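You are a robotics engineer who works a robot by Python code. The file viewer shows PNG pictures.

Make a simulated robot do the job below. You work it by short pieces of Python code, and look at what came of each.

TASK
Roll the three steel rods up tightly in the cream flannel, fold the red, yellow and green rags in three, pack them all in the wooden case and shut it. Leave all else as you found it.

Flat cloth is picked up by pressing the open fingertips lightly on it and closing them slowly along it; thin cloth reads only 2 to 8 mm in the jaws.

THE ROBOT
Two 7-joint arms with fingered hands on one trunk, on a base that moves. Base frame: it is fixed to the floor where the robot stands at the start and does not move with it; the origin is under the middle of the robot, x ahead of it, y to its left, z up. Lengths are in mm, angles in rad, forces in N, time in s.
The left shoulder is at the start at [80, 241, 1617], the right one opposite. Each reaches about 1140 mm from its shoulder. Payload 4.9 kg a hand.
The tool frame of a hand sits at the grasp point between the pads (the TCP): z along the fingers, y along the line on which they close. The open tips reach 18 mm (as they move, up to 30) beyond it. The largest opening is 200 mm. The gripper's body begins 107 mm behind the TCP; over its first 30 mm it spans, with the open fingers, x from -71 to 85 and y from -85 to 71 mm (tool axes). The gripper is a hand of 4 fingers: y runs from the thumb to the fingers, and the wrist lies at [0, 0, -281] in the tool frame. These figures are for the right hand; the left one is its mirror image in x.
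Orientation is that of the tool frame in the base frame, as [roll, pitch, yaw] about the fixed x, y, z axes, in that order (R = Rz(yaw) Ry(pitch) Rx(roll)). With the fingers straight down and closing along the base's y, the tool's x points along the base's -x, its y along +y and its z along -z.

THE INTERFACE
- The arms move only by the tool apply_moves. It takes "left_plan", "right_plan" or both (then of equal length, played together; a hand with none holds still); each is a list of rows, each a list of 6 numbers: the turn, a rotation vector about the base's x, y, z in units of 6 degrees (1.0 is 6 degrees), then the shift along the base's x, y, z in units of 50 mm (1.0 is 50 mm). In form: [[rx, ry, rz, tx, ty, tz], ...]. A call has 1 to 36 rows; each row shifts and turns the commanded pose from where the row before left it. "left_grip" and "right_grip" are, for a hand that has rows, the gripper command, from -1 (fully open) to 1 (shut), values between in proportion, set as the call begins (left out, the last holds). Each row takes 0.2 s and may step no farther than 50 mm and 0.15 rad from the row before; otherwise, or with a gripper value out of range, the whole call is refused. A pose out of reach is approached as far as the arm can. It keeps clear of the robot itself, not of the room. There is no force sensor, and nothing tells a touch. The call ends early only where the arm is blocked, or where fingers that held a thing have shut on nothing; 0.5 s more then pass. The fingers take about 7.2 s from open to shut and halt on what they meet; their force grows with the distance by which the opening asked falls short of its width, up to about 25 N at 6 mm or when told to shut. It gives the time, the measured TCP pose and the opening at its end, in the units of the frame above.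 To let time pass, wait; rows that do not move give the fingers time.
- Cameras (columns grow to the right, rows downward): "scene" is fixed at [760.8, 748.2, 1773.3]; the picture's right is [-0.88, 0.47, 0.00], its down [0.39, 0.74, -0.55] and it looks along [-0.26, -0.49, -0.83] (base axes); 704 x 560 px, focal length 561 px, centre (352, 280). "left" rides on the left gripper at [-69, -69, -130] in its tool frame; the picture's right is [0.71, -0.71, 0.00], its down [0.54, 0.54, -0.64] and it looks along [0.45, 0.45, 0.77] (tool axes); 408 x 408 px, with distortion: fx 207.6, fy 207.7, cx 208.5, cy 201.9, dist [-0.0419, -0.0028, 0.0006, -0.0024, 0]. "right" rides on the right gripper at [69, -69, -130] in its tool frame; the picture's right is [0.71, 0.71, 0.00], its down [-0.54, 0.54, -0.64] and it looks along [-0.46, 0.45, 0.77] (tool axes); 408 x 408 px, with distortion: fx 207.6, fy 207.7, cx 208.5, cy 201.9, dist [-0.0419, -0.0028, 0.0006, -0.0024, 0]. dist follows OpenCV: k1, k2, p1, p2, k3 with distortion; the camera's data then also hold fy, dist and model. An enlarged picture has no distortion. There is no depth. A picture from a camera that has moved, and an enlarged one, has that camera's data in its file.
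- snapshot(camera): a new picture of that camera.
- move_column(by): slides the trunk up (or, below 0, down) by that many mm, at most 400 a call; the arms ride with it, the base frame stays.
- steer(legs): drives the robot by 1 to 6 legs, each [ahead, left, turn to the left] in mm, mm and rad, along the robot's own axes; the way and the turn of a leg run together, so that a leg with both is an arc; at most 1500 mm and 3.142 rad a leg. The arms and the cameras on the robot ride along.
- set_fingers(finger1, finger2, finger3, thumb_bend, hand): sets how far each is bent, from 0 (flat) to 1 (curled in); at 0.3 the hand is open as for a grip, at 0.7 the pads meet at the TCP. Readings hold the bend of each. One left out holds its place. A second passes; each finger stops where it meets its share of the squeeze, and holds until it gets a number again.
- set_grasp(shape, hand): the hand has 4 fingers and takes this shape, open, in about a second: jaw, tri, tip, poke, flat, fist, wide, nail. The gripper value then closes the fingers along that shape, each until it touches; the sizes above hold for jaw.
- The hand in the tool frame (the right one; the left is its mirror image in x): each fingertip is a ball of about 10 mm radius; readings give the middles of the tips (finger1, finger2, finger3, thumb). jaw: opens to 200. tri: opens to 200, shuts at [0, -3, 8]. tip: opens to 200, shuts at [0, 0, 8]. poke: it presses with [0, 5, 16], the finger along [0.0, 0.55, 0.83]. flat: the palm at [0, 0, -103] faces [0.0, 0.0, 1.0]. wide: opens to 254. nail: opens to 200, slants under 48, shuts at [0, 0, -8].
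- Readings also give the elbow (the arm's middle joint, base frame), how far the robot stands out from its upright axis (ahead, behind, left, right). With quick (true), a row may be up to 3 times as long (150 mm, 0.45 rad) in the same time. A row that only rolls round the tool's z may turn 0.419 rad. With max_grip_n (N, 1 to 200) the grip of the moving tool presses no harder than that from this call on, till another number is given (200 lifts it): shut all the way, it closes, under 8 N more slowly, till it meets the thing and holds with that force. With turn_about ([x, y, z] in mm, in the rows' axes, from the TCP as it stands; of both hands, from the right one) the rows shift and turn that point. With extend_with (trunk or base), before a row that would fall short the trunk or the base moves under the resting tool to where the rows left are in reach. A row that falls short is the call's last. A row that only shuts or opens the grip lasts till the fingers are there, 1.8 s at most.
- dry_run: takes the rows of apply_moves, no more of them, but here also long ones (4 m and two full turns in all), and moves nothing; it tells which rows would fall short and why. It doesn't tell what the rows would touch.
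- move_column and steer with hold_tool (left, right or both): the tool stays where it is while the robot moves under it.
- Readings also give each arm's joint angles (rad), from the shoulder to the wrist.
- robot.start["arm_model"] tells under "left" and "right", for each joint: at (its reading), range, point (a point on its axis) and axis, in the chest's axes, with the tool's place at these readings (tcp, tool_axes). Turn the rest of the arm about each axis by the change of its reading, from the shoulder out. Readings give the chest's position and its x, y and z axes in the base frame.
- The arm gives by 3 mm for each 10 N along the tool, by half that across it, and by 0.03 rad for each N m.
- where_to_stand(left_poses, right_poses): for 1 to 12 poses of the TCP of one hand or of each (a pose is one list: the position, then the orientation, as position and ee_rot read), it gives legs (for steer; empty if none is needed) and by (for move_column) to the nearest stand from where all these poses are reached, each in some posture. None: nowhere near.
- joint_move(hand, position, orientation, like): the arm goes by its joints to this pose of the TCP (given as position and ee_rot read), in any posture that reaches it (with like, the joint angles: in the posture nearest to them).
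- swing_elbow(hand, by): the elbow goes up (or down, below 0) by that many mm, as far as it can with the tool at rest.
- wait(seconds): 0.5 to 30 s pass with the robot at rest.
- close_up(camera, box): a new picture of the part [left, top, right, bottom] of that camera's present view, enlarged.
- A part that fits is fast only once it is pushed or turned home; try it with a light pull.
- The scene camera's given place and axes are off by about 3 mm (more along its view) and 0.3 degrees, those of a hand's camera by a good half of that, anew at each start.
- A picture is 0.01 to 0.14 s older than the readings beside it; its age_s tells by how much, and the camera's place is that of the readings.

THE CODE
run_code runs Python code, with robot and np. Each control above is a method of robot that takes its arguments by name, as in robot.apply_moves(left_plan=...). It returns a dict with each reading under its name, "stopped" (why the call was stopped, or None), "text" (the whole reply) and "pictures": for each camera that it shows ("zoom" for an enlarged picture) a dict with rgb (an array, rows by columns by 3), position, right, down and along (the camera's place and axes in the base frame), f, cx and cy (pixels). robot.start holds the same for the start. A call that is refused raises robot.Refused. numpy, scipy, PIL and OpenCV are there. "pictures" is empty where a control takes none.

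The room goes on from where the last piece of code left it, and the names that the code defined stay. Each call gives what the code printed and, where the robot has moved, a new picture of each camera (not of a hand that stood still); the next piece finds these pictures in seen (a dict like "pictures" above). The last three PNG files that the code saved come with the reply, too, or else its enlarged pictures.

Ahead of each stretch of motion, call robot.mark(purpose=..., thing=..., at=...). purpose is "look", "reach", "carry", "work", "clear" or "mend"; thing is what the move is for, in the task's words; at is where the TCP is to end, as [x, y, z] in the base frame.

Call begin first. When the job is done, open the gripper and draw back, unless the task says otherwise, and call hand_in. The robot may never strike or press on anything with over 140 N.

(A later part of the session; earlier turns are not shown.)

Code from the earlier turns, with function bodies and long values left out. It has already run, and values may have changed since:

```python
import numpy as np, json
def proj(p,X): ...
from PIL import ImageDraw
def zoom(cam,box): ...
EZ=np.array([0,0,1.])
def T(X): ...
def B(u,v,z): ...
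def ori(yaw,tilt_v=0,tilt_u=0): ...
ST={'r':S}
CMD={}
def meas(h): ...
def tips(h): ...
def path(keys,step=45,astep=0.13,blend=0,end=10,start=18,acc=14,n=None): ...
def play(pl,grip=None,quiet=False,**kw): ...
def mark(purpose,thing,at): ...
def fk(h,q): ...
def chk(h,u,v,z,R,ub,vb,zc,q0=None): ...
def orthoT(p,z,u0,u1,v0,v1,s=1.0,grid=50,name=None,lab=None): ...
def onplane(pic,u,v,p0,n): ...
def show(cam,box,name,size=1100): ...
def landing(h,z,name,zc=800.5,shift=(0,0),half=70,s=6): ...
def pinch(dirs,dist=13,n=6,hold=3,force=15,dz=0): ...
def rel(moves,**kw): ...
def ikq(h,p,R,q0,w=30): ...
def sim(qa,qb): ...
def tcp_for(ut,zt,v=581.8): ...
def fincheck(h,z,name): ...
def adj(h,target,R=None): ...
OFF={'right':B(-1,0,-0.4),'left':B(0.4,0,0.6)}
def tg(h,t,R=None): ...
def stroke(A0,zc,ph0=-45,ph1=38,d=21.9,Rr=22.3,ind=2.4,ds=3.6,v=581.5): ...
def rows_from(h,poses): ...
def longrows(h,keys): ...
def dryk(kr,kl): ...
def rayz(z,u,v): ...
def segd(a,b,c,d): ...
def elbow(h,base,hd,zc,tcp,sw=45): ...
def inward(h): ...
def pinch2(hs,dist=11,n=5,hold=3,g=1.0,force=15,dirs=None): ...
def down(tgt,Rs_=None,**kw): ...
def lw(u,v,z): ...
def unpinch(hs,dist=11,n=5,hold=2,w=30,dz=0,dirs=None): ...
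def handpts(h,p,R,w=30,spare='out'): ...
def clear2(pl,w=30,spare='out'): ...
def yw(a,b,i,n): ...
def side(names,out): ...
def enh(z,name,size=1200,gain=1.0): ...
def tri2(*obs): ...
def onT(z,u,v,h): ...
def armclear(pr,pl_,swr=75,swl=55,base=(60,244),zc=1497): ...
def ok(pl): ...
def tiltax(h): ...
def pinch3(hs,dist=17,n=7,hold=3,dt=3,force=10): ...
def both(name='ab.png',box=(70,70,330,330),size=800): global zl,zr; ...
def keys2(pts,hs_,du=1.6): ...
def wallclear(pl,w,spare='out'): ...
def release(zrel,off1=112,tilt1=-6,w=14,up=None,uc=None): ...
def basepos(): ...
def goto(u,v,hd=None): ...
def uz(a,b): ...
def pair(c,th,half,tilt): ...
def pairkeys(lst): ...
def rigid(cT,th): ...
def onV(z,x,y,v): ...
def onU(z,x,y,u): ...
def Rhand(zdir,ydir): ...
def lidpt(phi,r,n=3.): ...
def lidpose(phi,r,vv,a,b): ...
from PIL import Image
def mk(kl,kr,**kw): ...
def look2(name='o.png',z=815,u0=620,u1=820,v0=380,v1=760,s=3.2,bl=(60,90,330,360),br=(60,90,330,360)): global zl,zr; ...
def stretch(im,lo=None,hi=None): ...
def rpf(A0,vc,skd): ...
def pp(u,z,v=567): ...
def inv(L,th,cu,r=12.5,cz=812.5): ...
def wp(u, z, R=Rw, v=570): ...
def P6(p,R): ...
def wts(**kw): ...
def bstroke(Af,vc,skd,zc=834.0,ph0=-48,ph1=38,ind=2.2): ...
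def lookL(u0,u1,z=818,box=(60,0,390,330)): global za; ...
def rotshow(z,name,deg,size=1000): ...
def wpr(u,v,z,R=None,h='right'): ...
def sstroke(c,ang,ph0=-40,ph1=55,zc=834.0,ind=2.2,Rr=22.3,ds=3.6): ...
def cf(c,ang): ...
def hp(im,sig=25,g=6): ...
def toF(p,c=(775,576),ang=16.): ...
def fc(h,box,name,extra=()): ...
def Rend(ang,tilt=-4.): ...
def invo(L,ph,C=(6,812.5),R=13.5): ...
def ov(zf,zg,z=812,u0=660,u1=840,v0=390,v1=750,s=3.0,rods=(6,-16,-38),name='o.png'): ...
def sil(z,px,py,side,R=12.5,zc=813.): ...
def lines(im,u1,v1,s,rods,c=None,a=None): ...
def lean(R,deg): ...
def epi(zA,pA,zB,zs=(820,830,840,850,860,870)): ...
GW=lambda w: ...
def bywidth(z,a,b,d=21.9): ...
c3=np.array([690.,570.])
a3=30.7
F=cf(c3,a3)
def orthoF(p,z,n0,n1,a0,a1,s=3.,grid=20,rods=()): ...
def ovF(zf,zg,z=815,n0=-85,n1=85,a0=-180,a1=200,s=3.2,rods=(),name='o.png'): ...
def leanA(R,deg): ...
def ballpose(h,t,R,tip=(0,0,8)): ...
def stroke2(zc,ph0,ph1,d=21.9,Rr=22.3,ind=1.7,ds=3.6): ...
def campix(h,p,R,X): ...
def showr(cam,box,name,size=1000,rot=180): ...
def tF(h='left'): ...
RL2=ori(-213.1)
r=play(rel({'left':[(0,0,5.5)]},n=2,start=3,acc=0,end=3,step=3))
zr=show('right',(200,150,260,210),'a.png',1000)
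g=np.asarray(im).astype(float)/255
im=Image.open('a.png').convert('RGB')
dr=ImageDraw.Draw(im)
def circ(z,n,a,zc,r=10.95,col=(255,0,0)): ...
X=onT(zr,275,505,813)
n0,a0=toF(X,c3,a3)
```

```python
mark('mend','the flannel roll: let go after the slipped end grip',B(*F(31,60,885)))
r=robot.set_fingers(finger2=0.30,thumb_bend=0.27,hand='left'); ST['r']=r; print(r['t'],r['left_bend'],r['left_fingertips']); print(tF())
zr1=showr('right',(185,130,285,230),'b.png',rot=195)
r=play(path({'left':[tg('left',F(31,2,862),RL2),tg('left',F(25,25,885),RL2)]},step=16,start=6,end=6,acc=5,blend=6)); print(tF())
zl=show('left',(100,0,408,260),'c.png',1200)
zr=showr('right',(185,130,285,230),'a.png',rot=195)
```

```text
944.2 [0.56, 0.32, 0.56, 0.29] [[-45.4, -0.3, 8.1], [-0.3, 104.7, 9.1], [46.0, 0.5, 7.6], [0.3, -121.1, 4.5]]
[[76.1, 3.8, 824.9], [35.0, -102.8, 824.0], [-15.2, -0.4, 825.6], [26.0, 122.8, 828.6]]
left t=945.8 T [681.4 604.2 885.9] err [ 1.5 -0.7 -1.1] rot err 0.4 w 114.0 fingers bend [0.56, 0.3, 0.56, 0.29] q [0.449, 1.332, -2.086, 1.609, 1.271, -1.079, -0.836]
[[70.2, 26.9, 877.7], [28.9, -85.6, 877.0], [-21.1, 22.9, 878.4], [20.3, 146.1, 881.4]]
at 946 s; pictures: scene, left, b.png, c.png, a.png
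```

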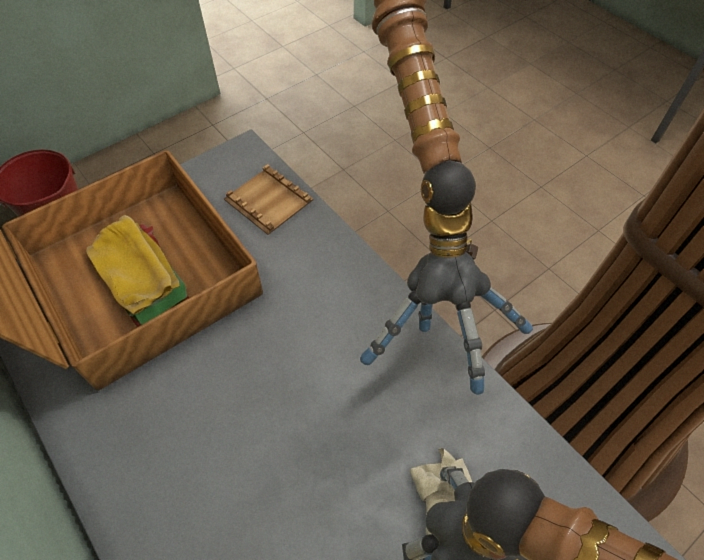

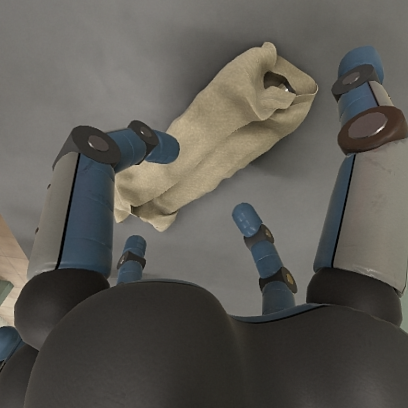

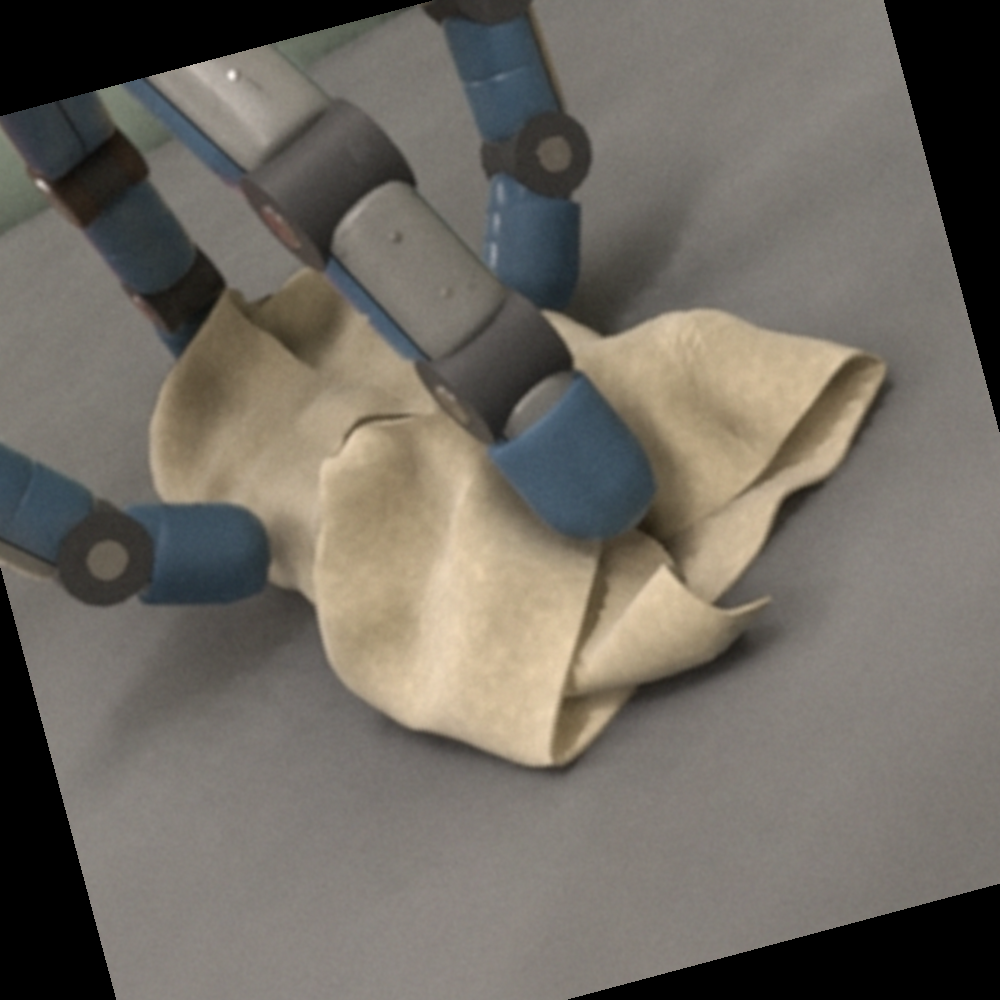

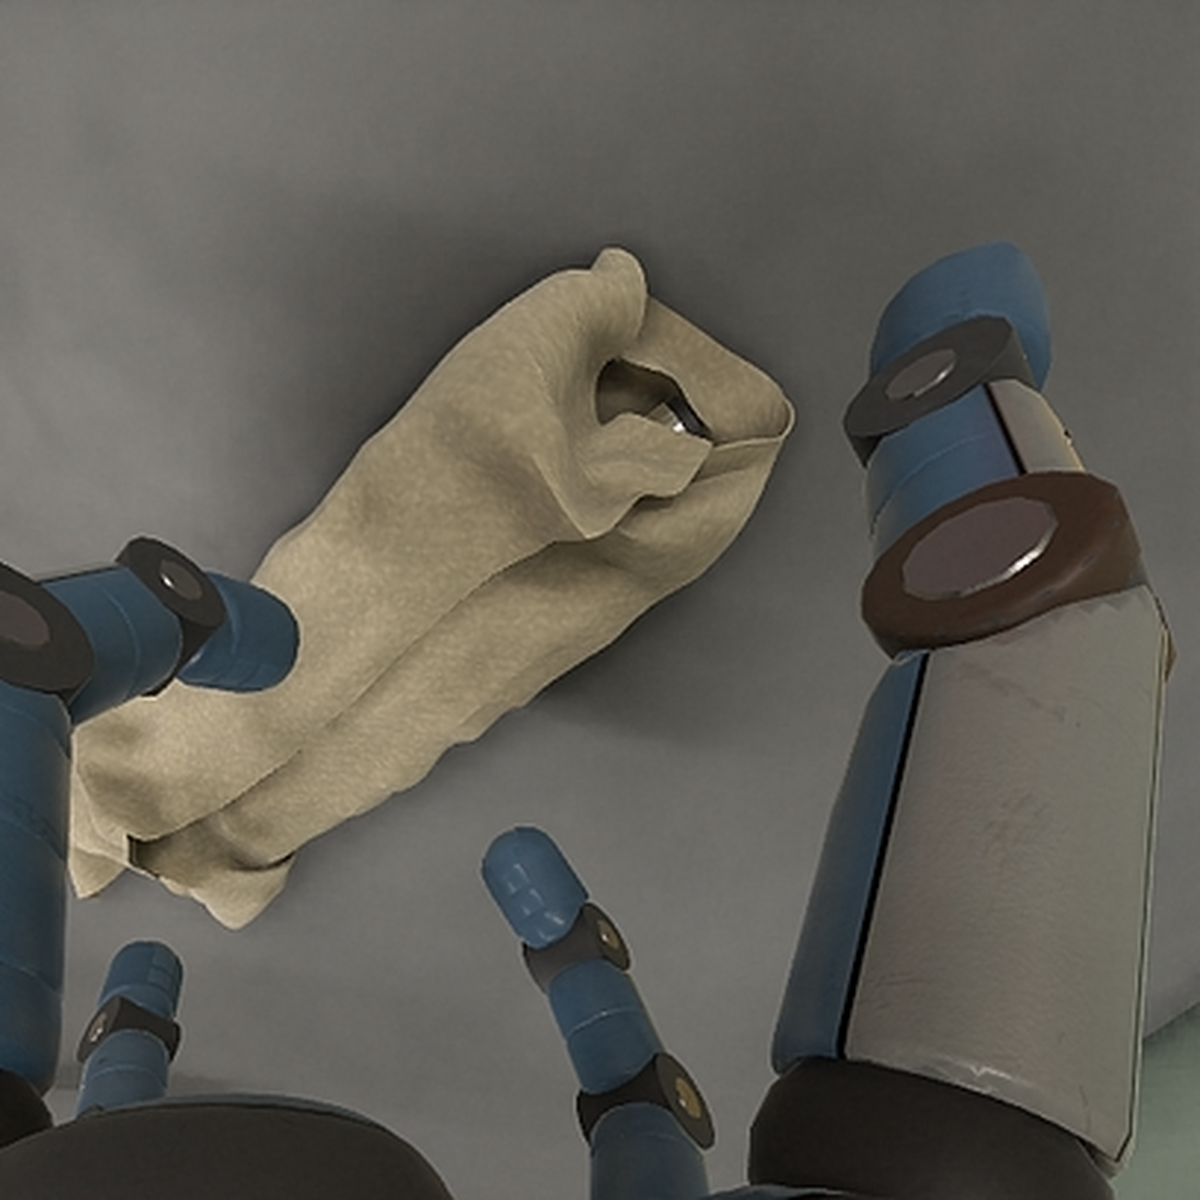

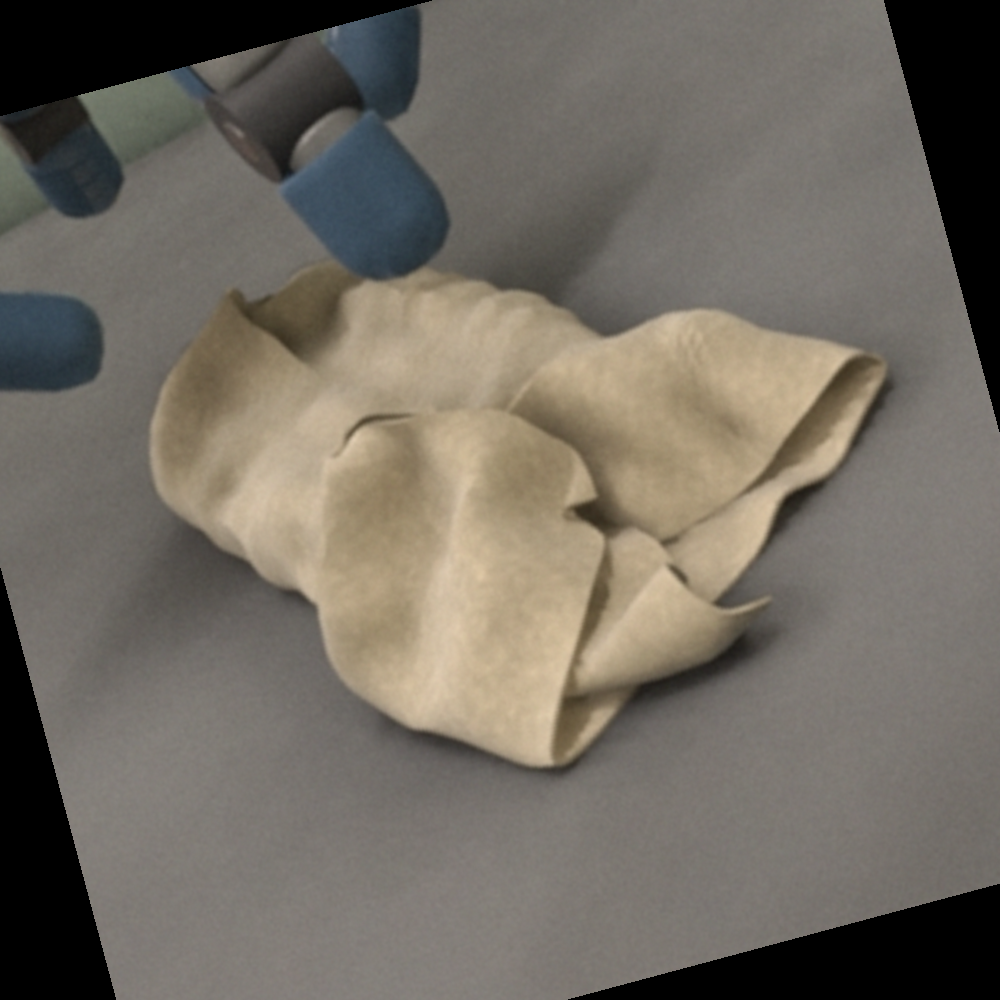

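```python
z1=show('left',(245,50,325,130),'c.png',1100)
im=Image.open('c.png'); g=np.asarray(im).astype(float)/255; Image.fromarray((g**0.7*255).astype(np.uint8)).save('c.png')
zl=zoom('left',(100,0,408,260))
im=orthoF(zl,818,-50,100,-160,160,3.8,rods=[]); stretch(im).save('o.png')
im=orthoF(z1,818,-20,75,70,150,12,grid=10); stretch(im).save('a.png')
print(toF(T(np.array(z1['position'])),c3,a3),z1['position'][2])
```

```text
[91.5 96.6] 1015.8
at 946 s; pictures: c.png, o.png, a.png
```

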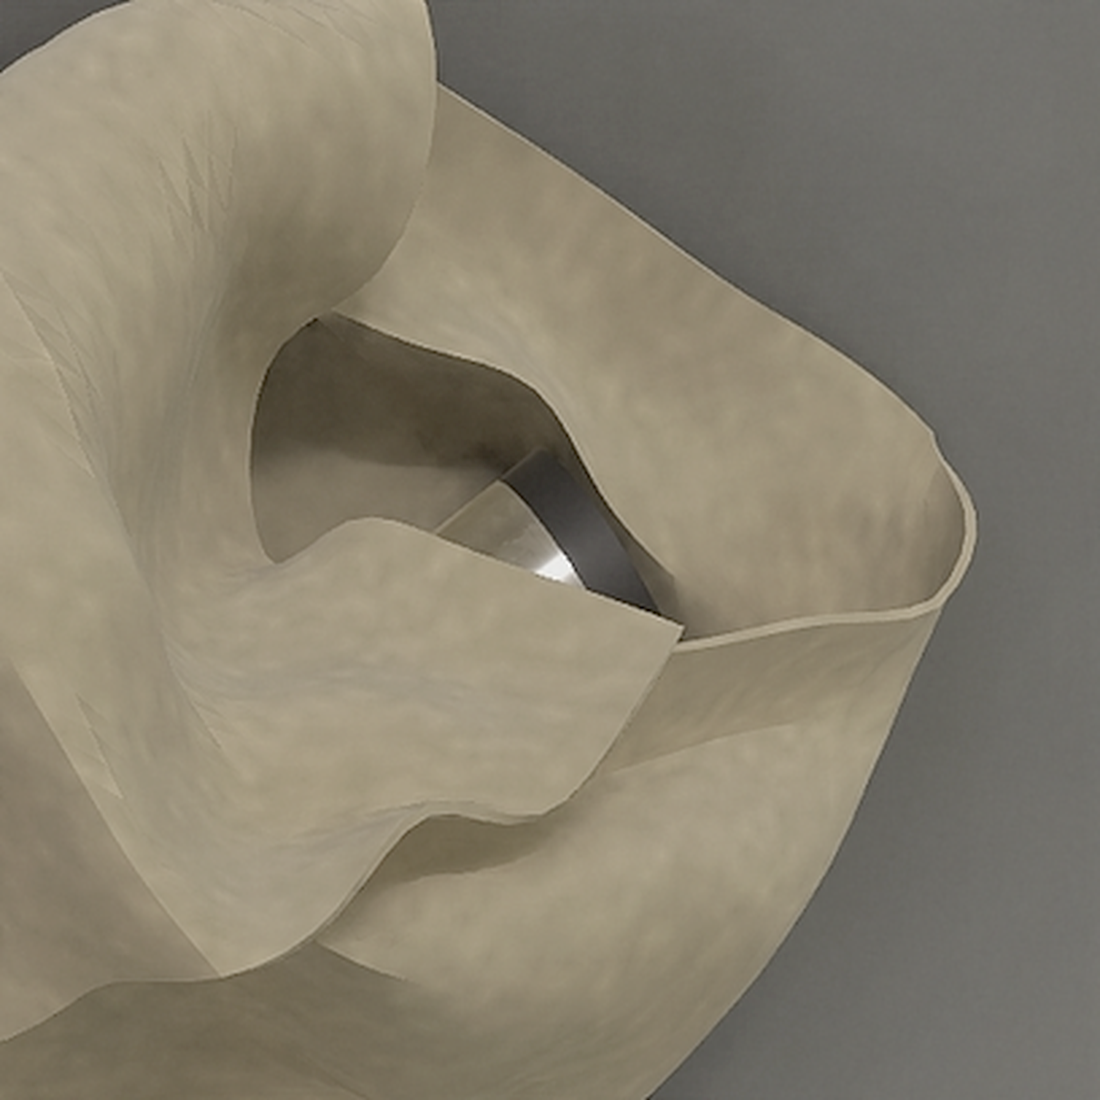

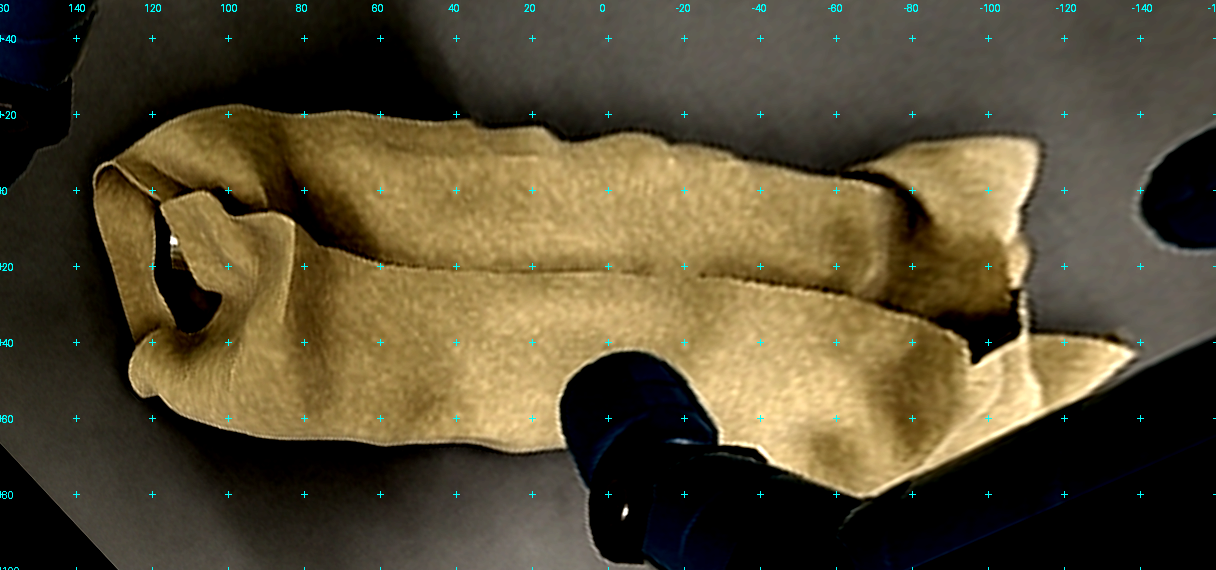

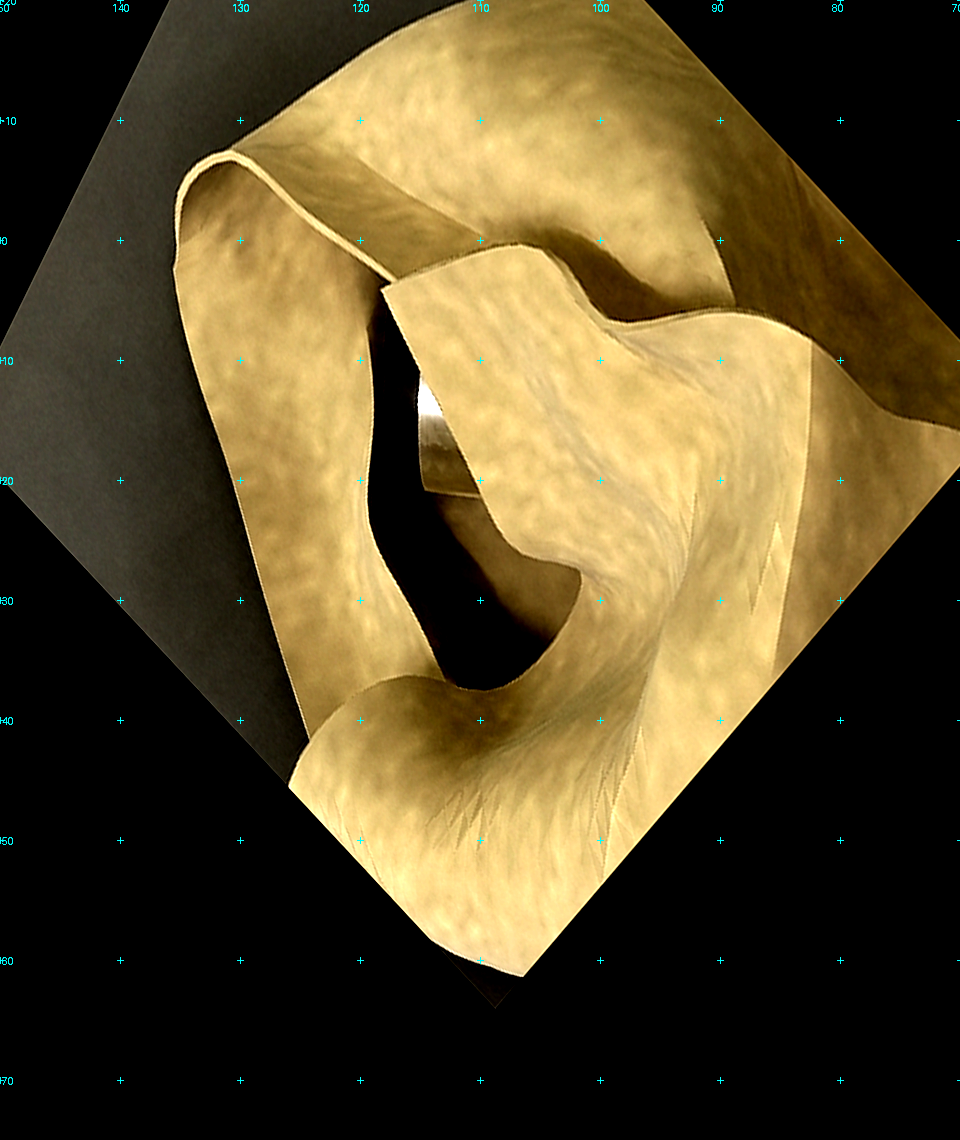

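```python
for p in [(445,528),(470,505),(495,483),(520,465),(540,450)]: print(p,sil(z1,*p,+1,R=10.95,zc=813.))
# end rim points
for p in [(545,450),(590,495),(630,555),(655,608)]: print(p,[np.round(toF(onT(z1,*p,zz),c3,a3),1).tolist() for zz in (816,820,823.5)])
def rodline(z,pa,pb,im,col=(255,0,0),r=10.95):
    dr=ImageDraw.Draw(im); A=B(*F(*pa)); Bq=B(*F(*pb)); ax=(Bq-A)/np.linalg.norm(Bq-A); e1=np.cross(ax,EZ); e1/=np.linalg.norm(e1); e2=np.cross(e1,ax)
    t=np.linspace(0,2*np.pi,40)
    for C in (A,Bq):
        q=proj(z,C+r*np.outer(np.cos(t),e1)+r*np.outer(np.sin(t),e2))*z['k']; dr.line([tuple(x) for x in q],fill=col,width=1)
    v=(A+Bq)/2-np.array(z['position']); s=np.cross(ax,v); s/=np.linalg.norm(s)
    for sg in (1,-1):
        q=proj(z,np.array([A+sg*r*s,Bq+sg*r*s]))*z['k']; dr.line([tuple(x) for x in q],fill=col,width=1)
im=Image.open('c.png').convert('RGB'); rodline(z1,(7.5,119,813),(35.5,-79,813),im); im.save('c.png')
z2=show('left',(100,30,340,250),'a.png',1300); im=Image.open('a.png').convert('RGB')
rodline(z2,(7.5,119,813),(35.5,-79,813),im); rodline(z2,(-12.6,105,813),(15.4,-93,813),im,(0,255,0)); rodline(z2,(50,98,813),(59,-102,813),im,(0,0,255)); im.save('a.png')
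zs=show('scene',(395,435,495,535),'b.png',1000); im=Image.open('b.png').convert('RGB')
rodline(zs,(7.5,119,813),(35.5,-79,813),im); rodline(zs,(-12.6,105,813),(15.4,-93,813),im,(0,255,0)); im.save('b.png')
```

```text
(445, 528) (7.7, 111.0)
(470, 505) (7.7, 113.0)
(495, 483) (7.5, 114.9)
(520, 465) (7.2, 116.6)
(540, 450) (7.0, 118.0)
(545, 450) [[19.4, 118.0], [20.9, 117.5], [22.1, 117.1]]
(590, 495) [[14.9, 118.5], [16.5, 118.1], [17.8, 117.7]]
(630, 555) [[9.9, 118.4], [11.5, 118.0], [12.9, 117.6]]
(655, 608) [[5.8, 117.8], [7.5, 117.4], [9.0, 117.0]]
at 946 s; pictures: c.png, a.png, b.png
```

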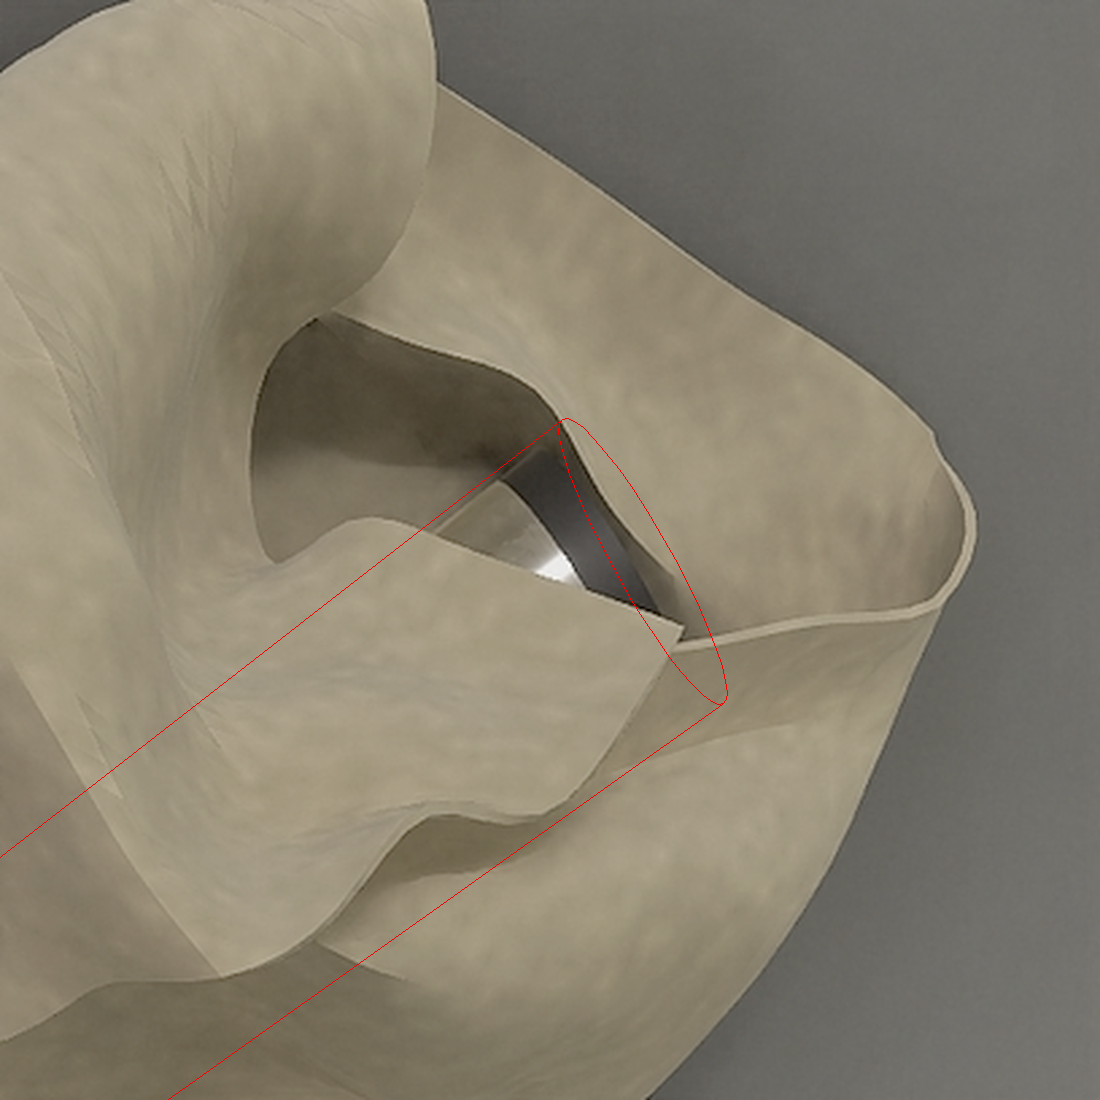

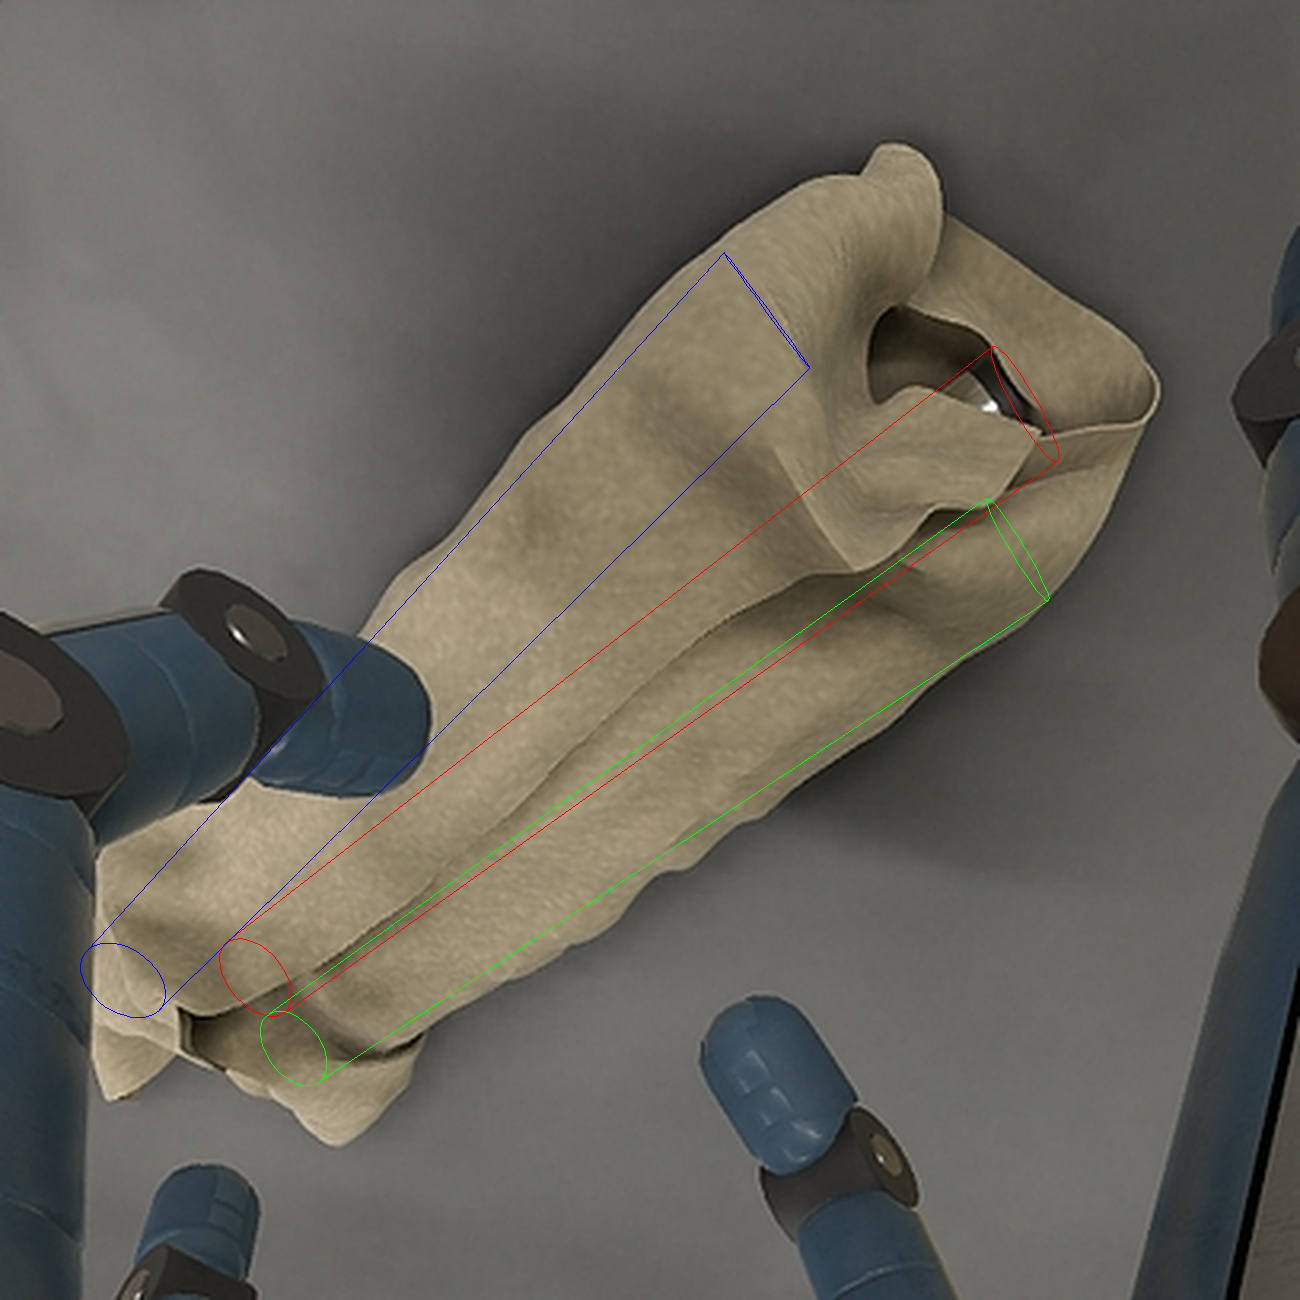

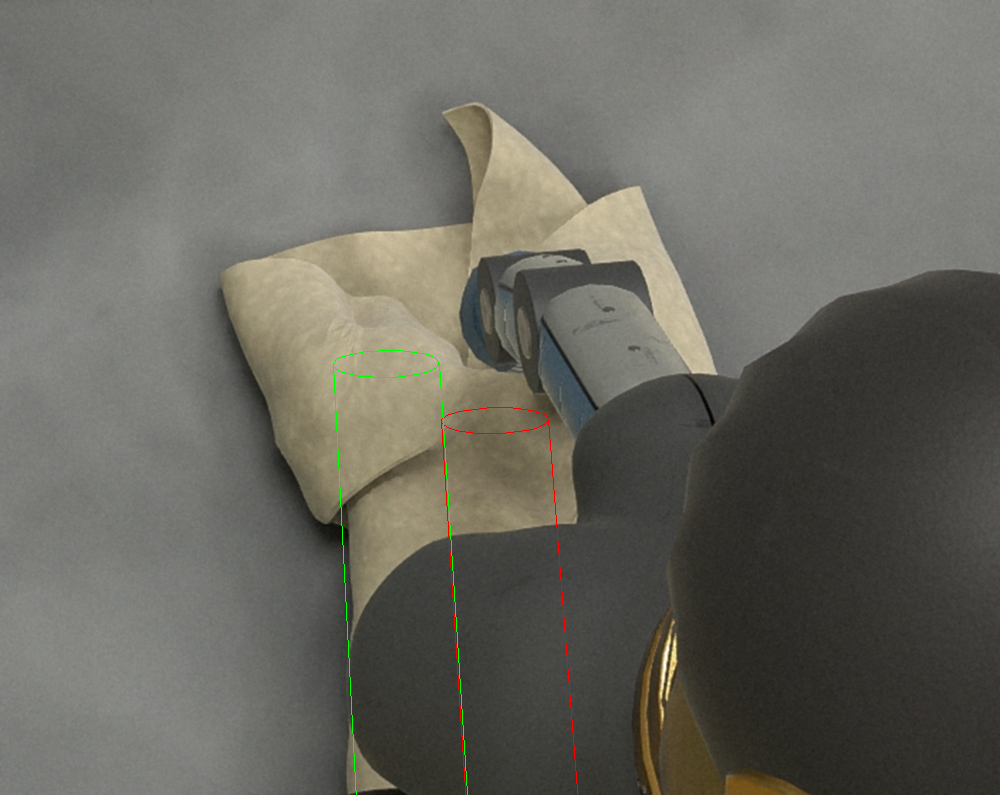

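```python
mark('reach','the flannel roll with the steel rods',B(*F(23.3,6,820)))
r=robot.set_fingers(finger1=0.49,finger3=0.50,finger2=0.25,thumb_bend=0.20,hand='left'); ST['r']=r; print(r['t'],r['left_bend'],r['left_fingertips'])
RL3=ori(-219.1)
OFF['left']=meas('left')[0]-CMD['left'][0]
r=play(path({'left':[tg('left',F(23.3,6,855),RL3),tg('left',F(23.3,6,828),RL3)]},step=14,start=6,end=3,acc=4,blend=5)); print(r['left_fingertips']); print(tF())
zl=show('left',(100,0,408,300),'c.png',1200)
z1=show('left',(290,20,400,130),'b.png',1000)
zr=showr('right',(185,130,285,230),'a.png',rot=195)
```

```text
947.1 [0.49, 0.25, 0.5, 0.21] [[-62.0, 0.7, 7.1], [-0.4, 117.9, 5.4], [59.3, 0.0, 7.9], [-0.2, -129.7, -1.4]]
left t=949.0 T [673.6 586.6 828.1] err [ 1.7 -1.5 -1.4] rot err 0.2 w 128.2 fingers bend [0.49, 0.25, 0.5, 0.31] q [0.382, 1.253, -2.128, 1.497, 1.237, -1.014, -0.942]
[[-62.0, 0.7, 7.1], [-0.4, 117.9, 5.4], [59.9, -0.3, 8.1], [0.2, -128.9, -2.1]]
[[84.1, 14.2, 820.8], [40.1, -110.7, 822.7], [-36.7, -2.5, 820.2], [3.8, 133.4, 830.1]]
at 949 s; pictures: scene, left, c.png, b.png, a.png
```

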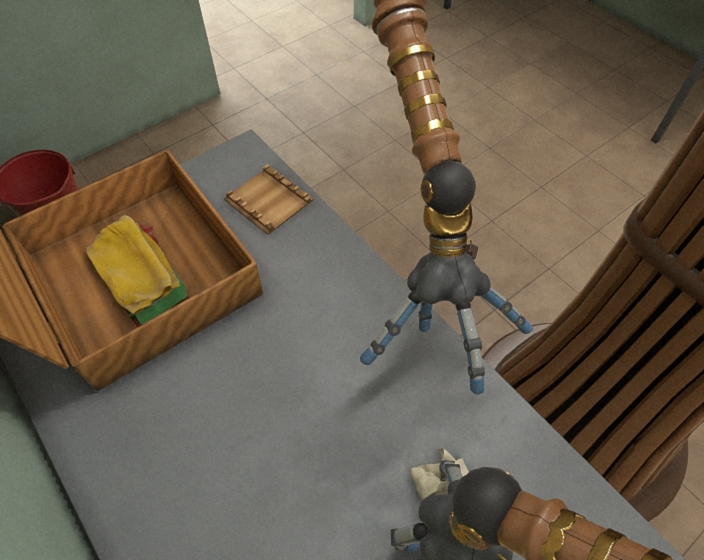

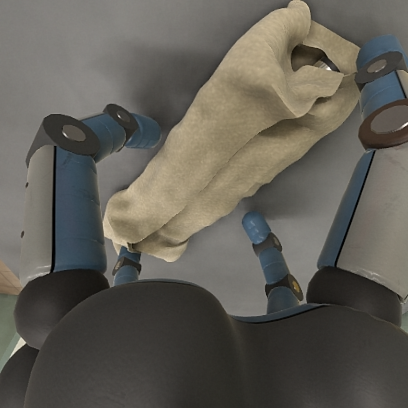

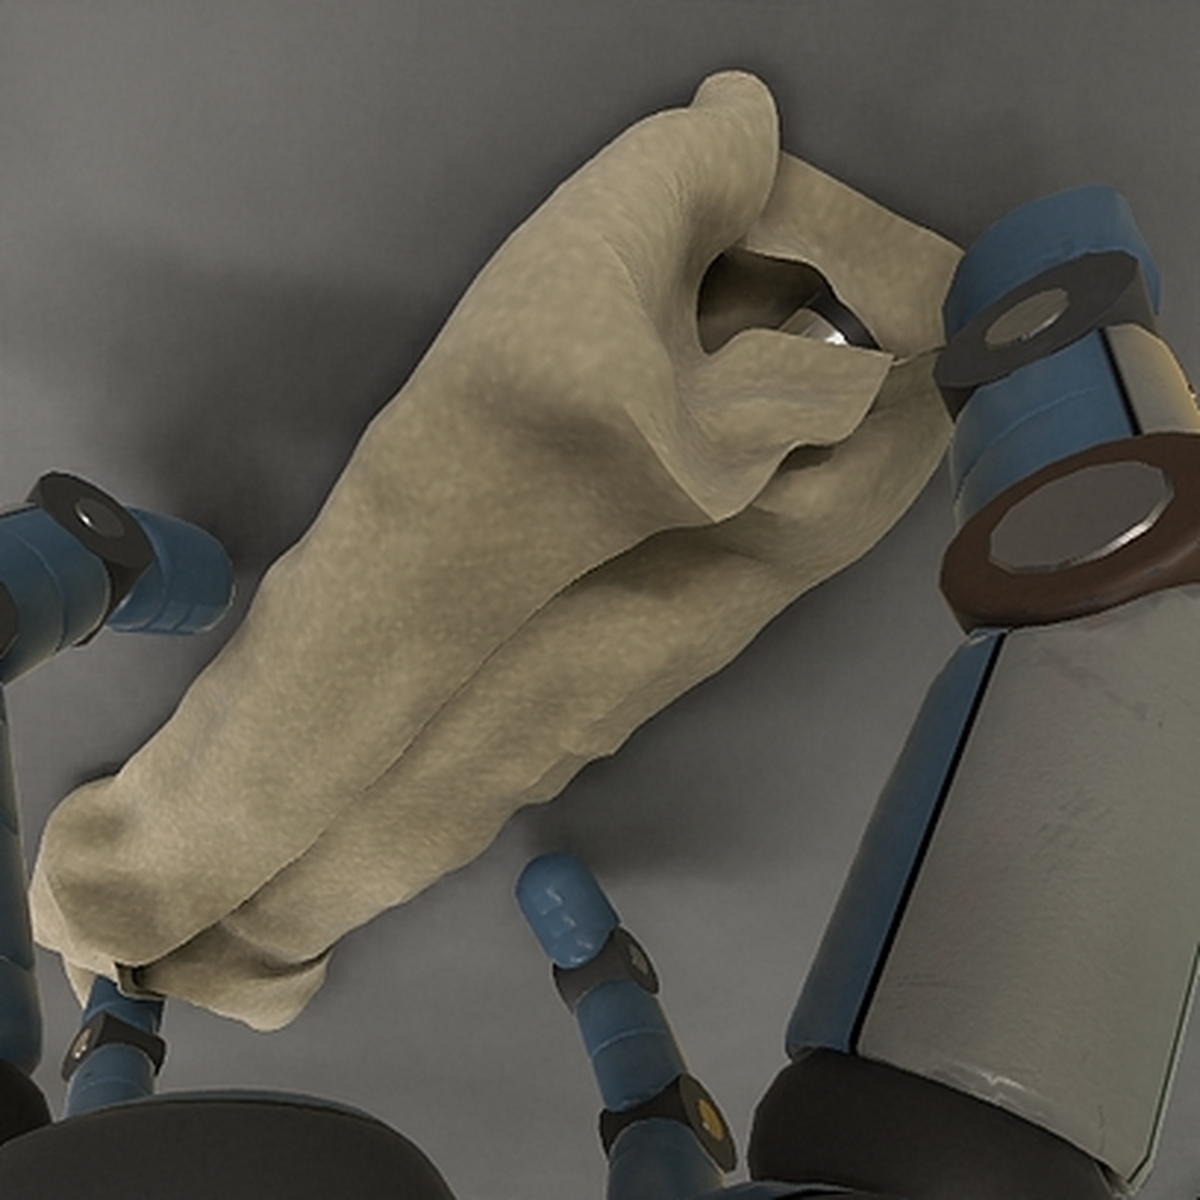

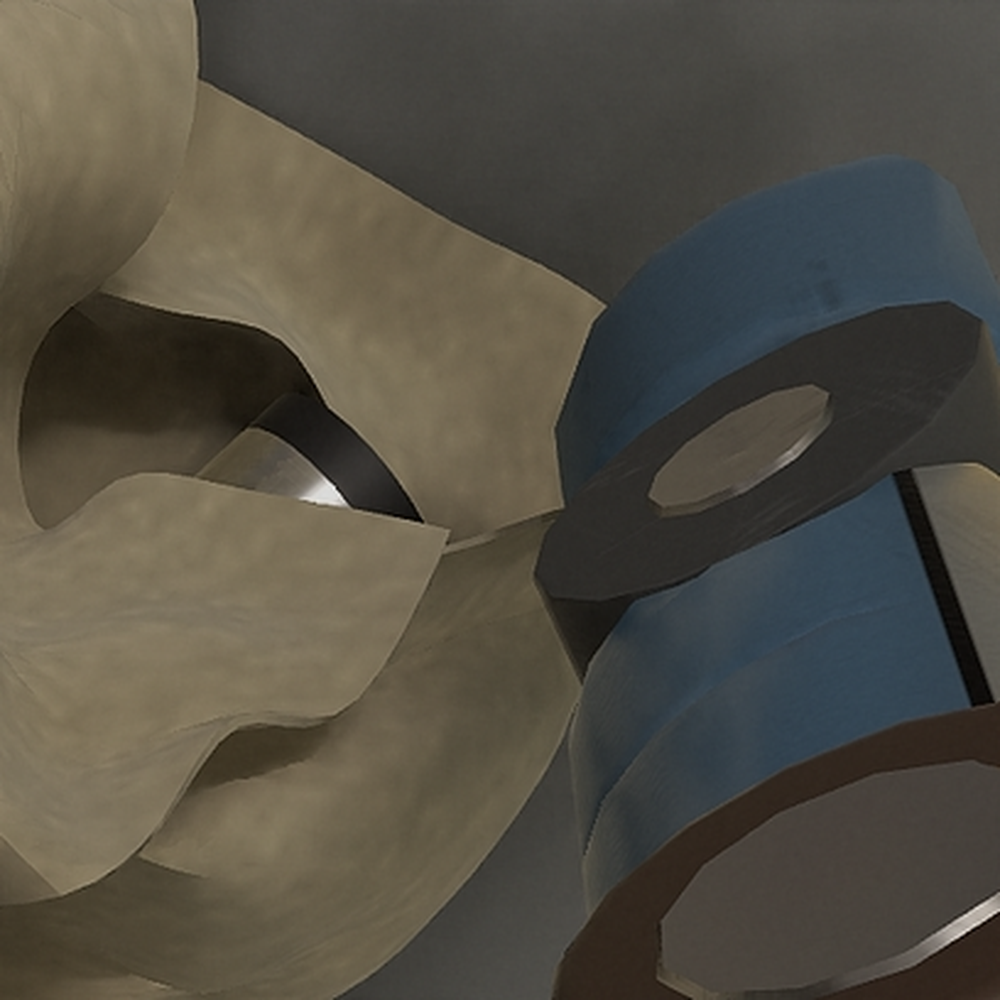

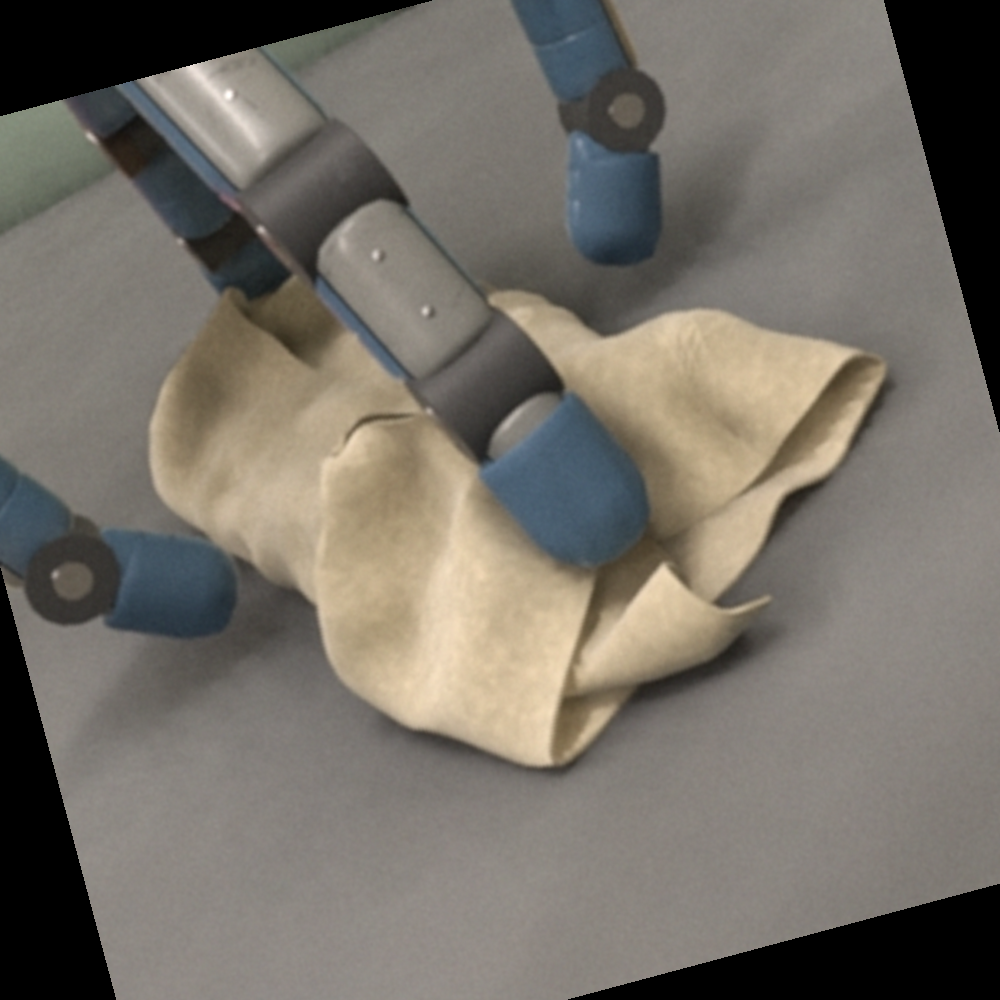

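```python
for p in [(200,472),(225,449),(250,426),(290,394)]: print(p,sil(z1,*p,+1,R=10.95,zc=813.))
im=Image.open('b.png').convert('RGB'); g=np.asarray(im).astype(float)/255; im=Image.fromarray((g**0.7*255).astype(np.uint8)); rodline(z1,(7,117.3,813),(36.5,-81,813),im)
dr=ImageDraw.Draw(im)
def drawtips(z,im,h='left'):
    dr=ImageDraw.Draw(im)
    for t in tips(h):
        d=(B(*t)-np.array(z['position']))
        if d@np.array(z['along'])<10: continue
        e1=np.cross(d,EZ); e1/=np.linalg.norm(e1); e2=np.cross(e1,d); e2/=np.linalg.norm(e2); tt=np.linspace(0,2*np.pi,40)
        q=proj(z,B(*t)+10*np.outer(np.cos(tt),e1)+10*np.outer(np.sin(tt),e2))*z['k']; dr.line([tuple(x) for x in q],fill=(255,255,0),width=1)
drawtips(z1,im); im.save('b.png')
im=Image.open('c.png').convert('RGB'); drawtips(zl,im); rodline(zl,(7,117.3,813),(36.5,-81,813),im); rodline(zl,(-12.6,105,813),(15.4,-93,813),im,(0,255,0)); im.save('c.png')
```

```text
(200, 472) (8.8, 110.3)
(225, 449) (8.6, 112.3)
(250, 426) (8.3, 114.2)
(290, 394) (7.7, 117.2)
at 949 s; pictures: b.png, c.png
```

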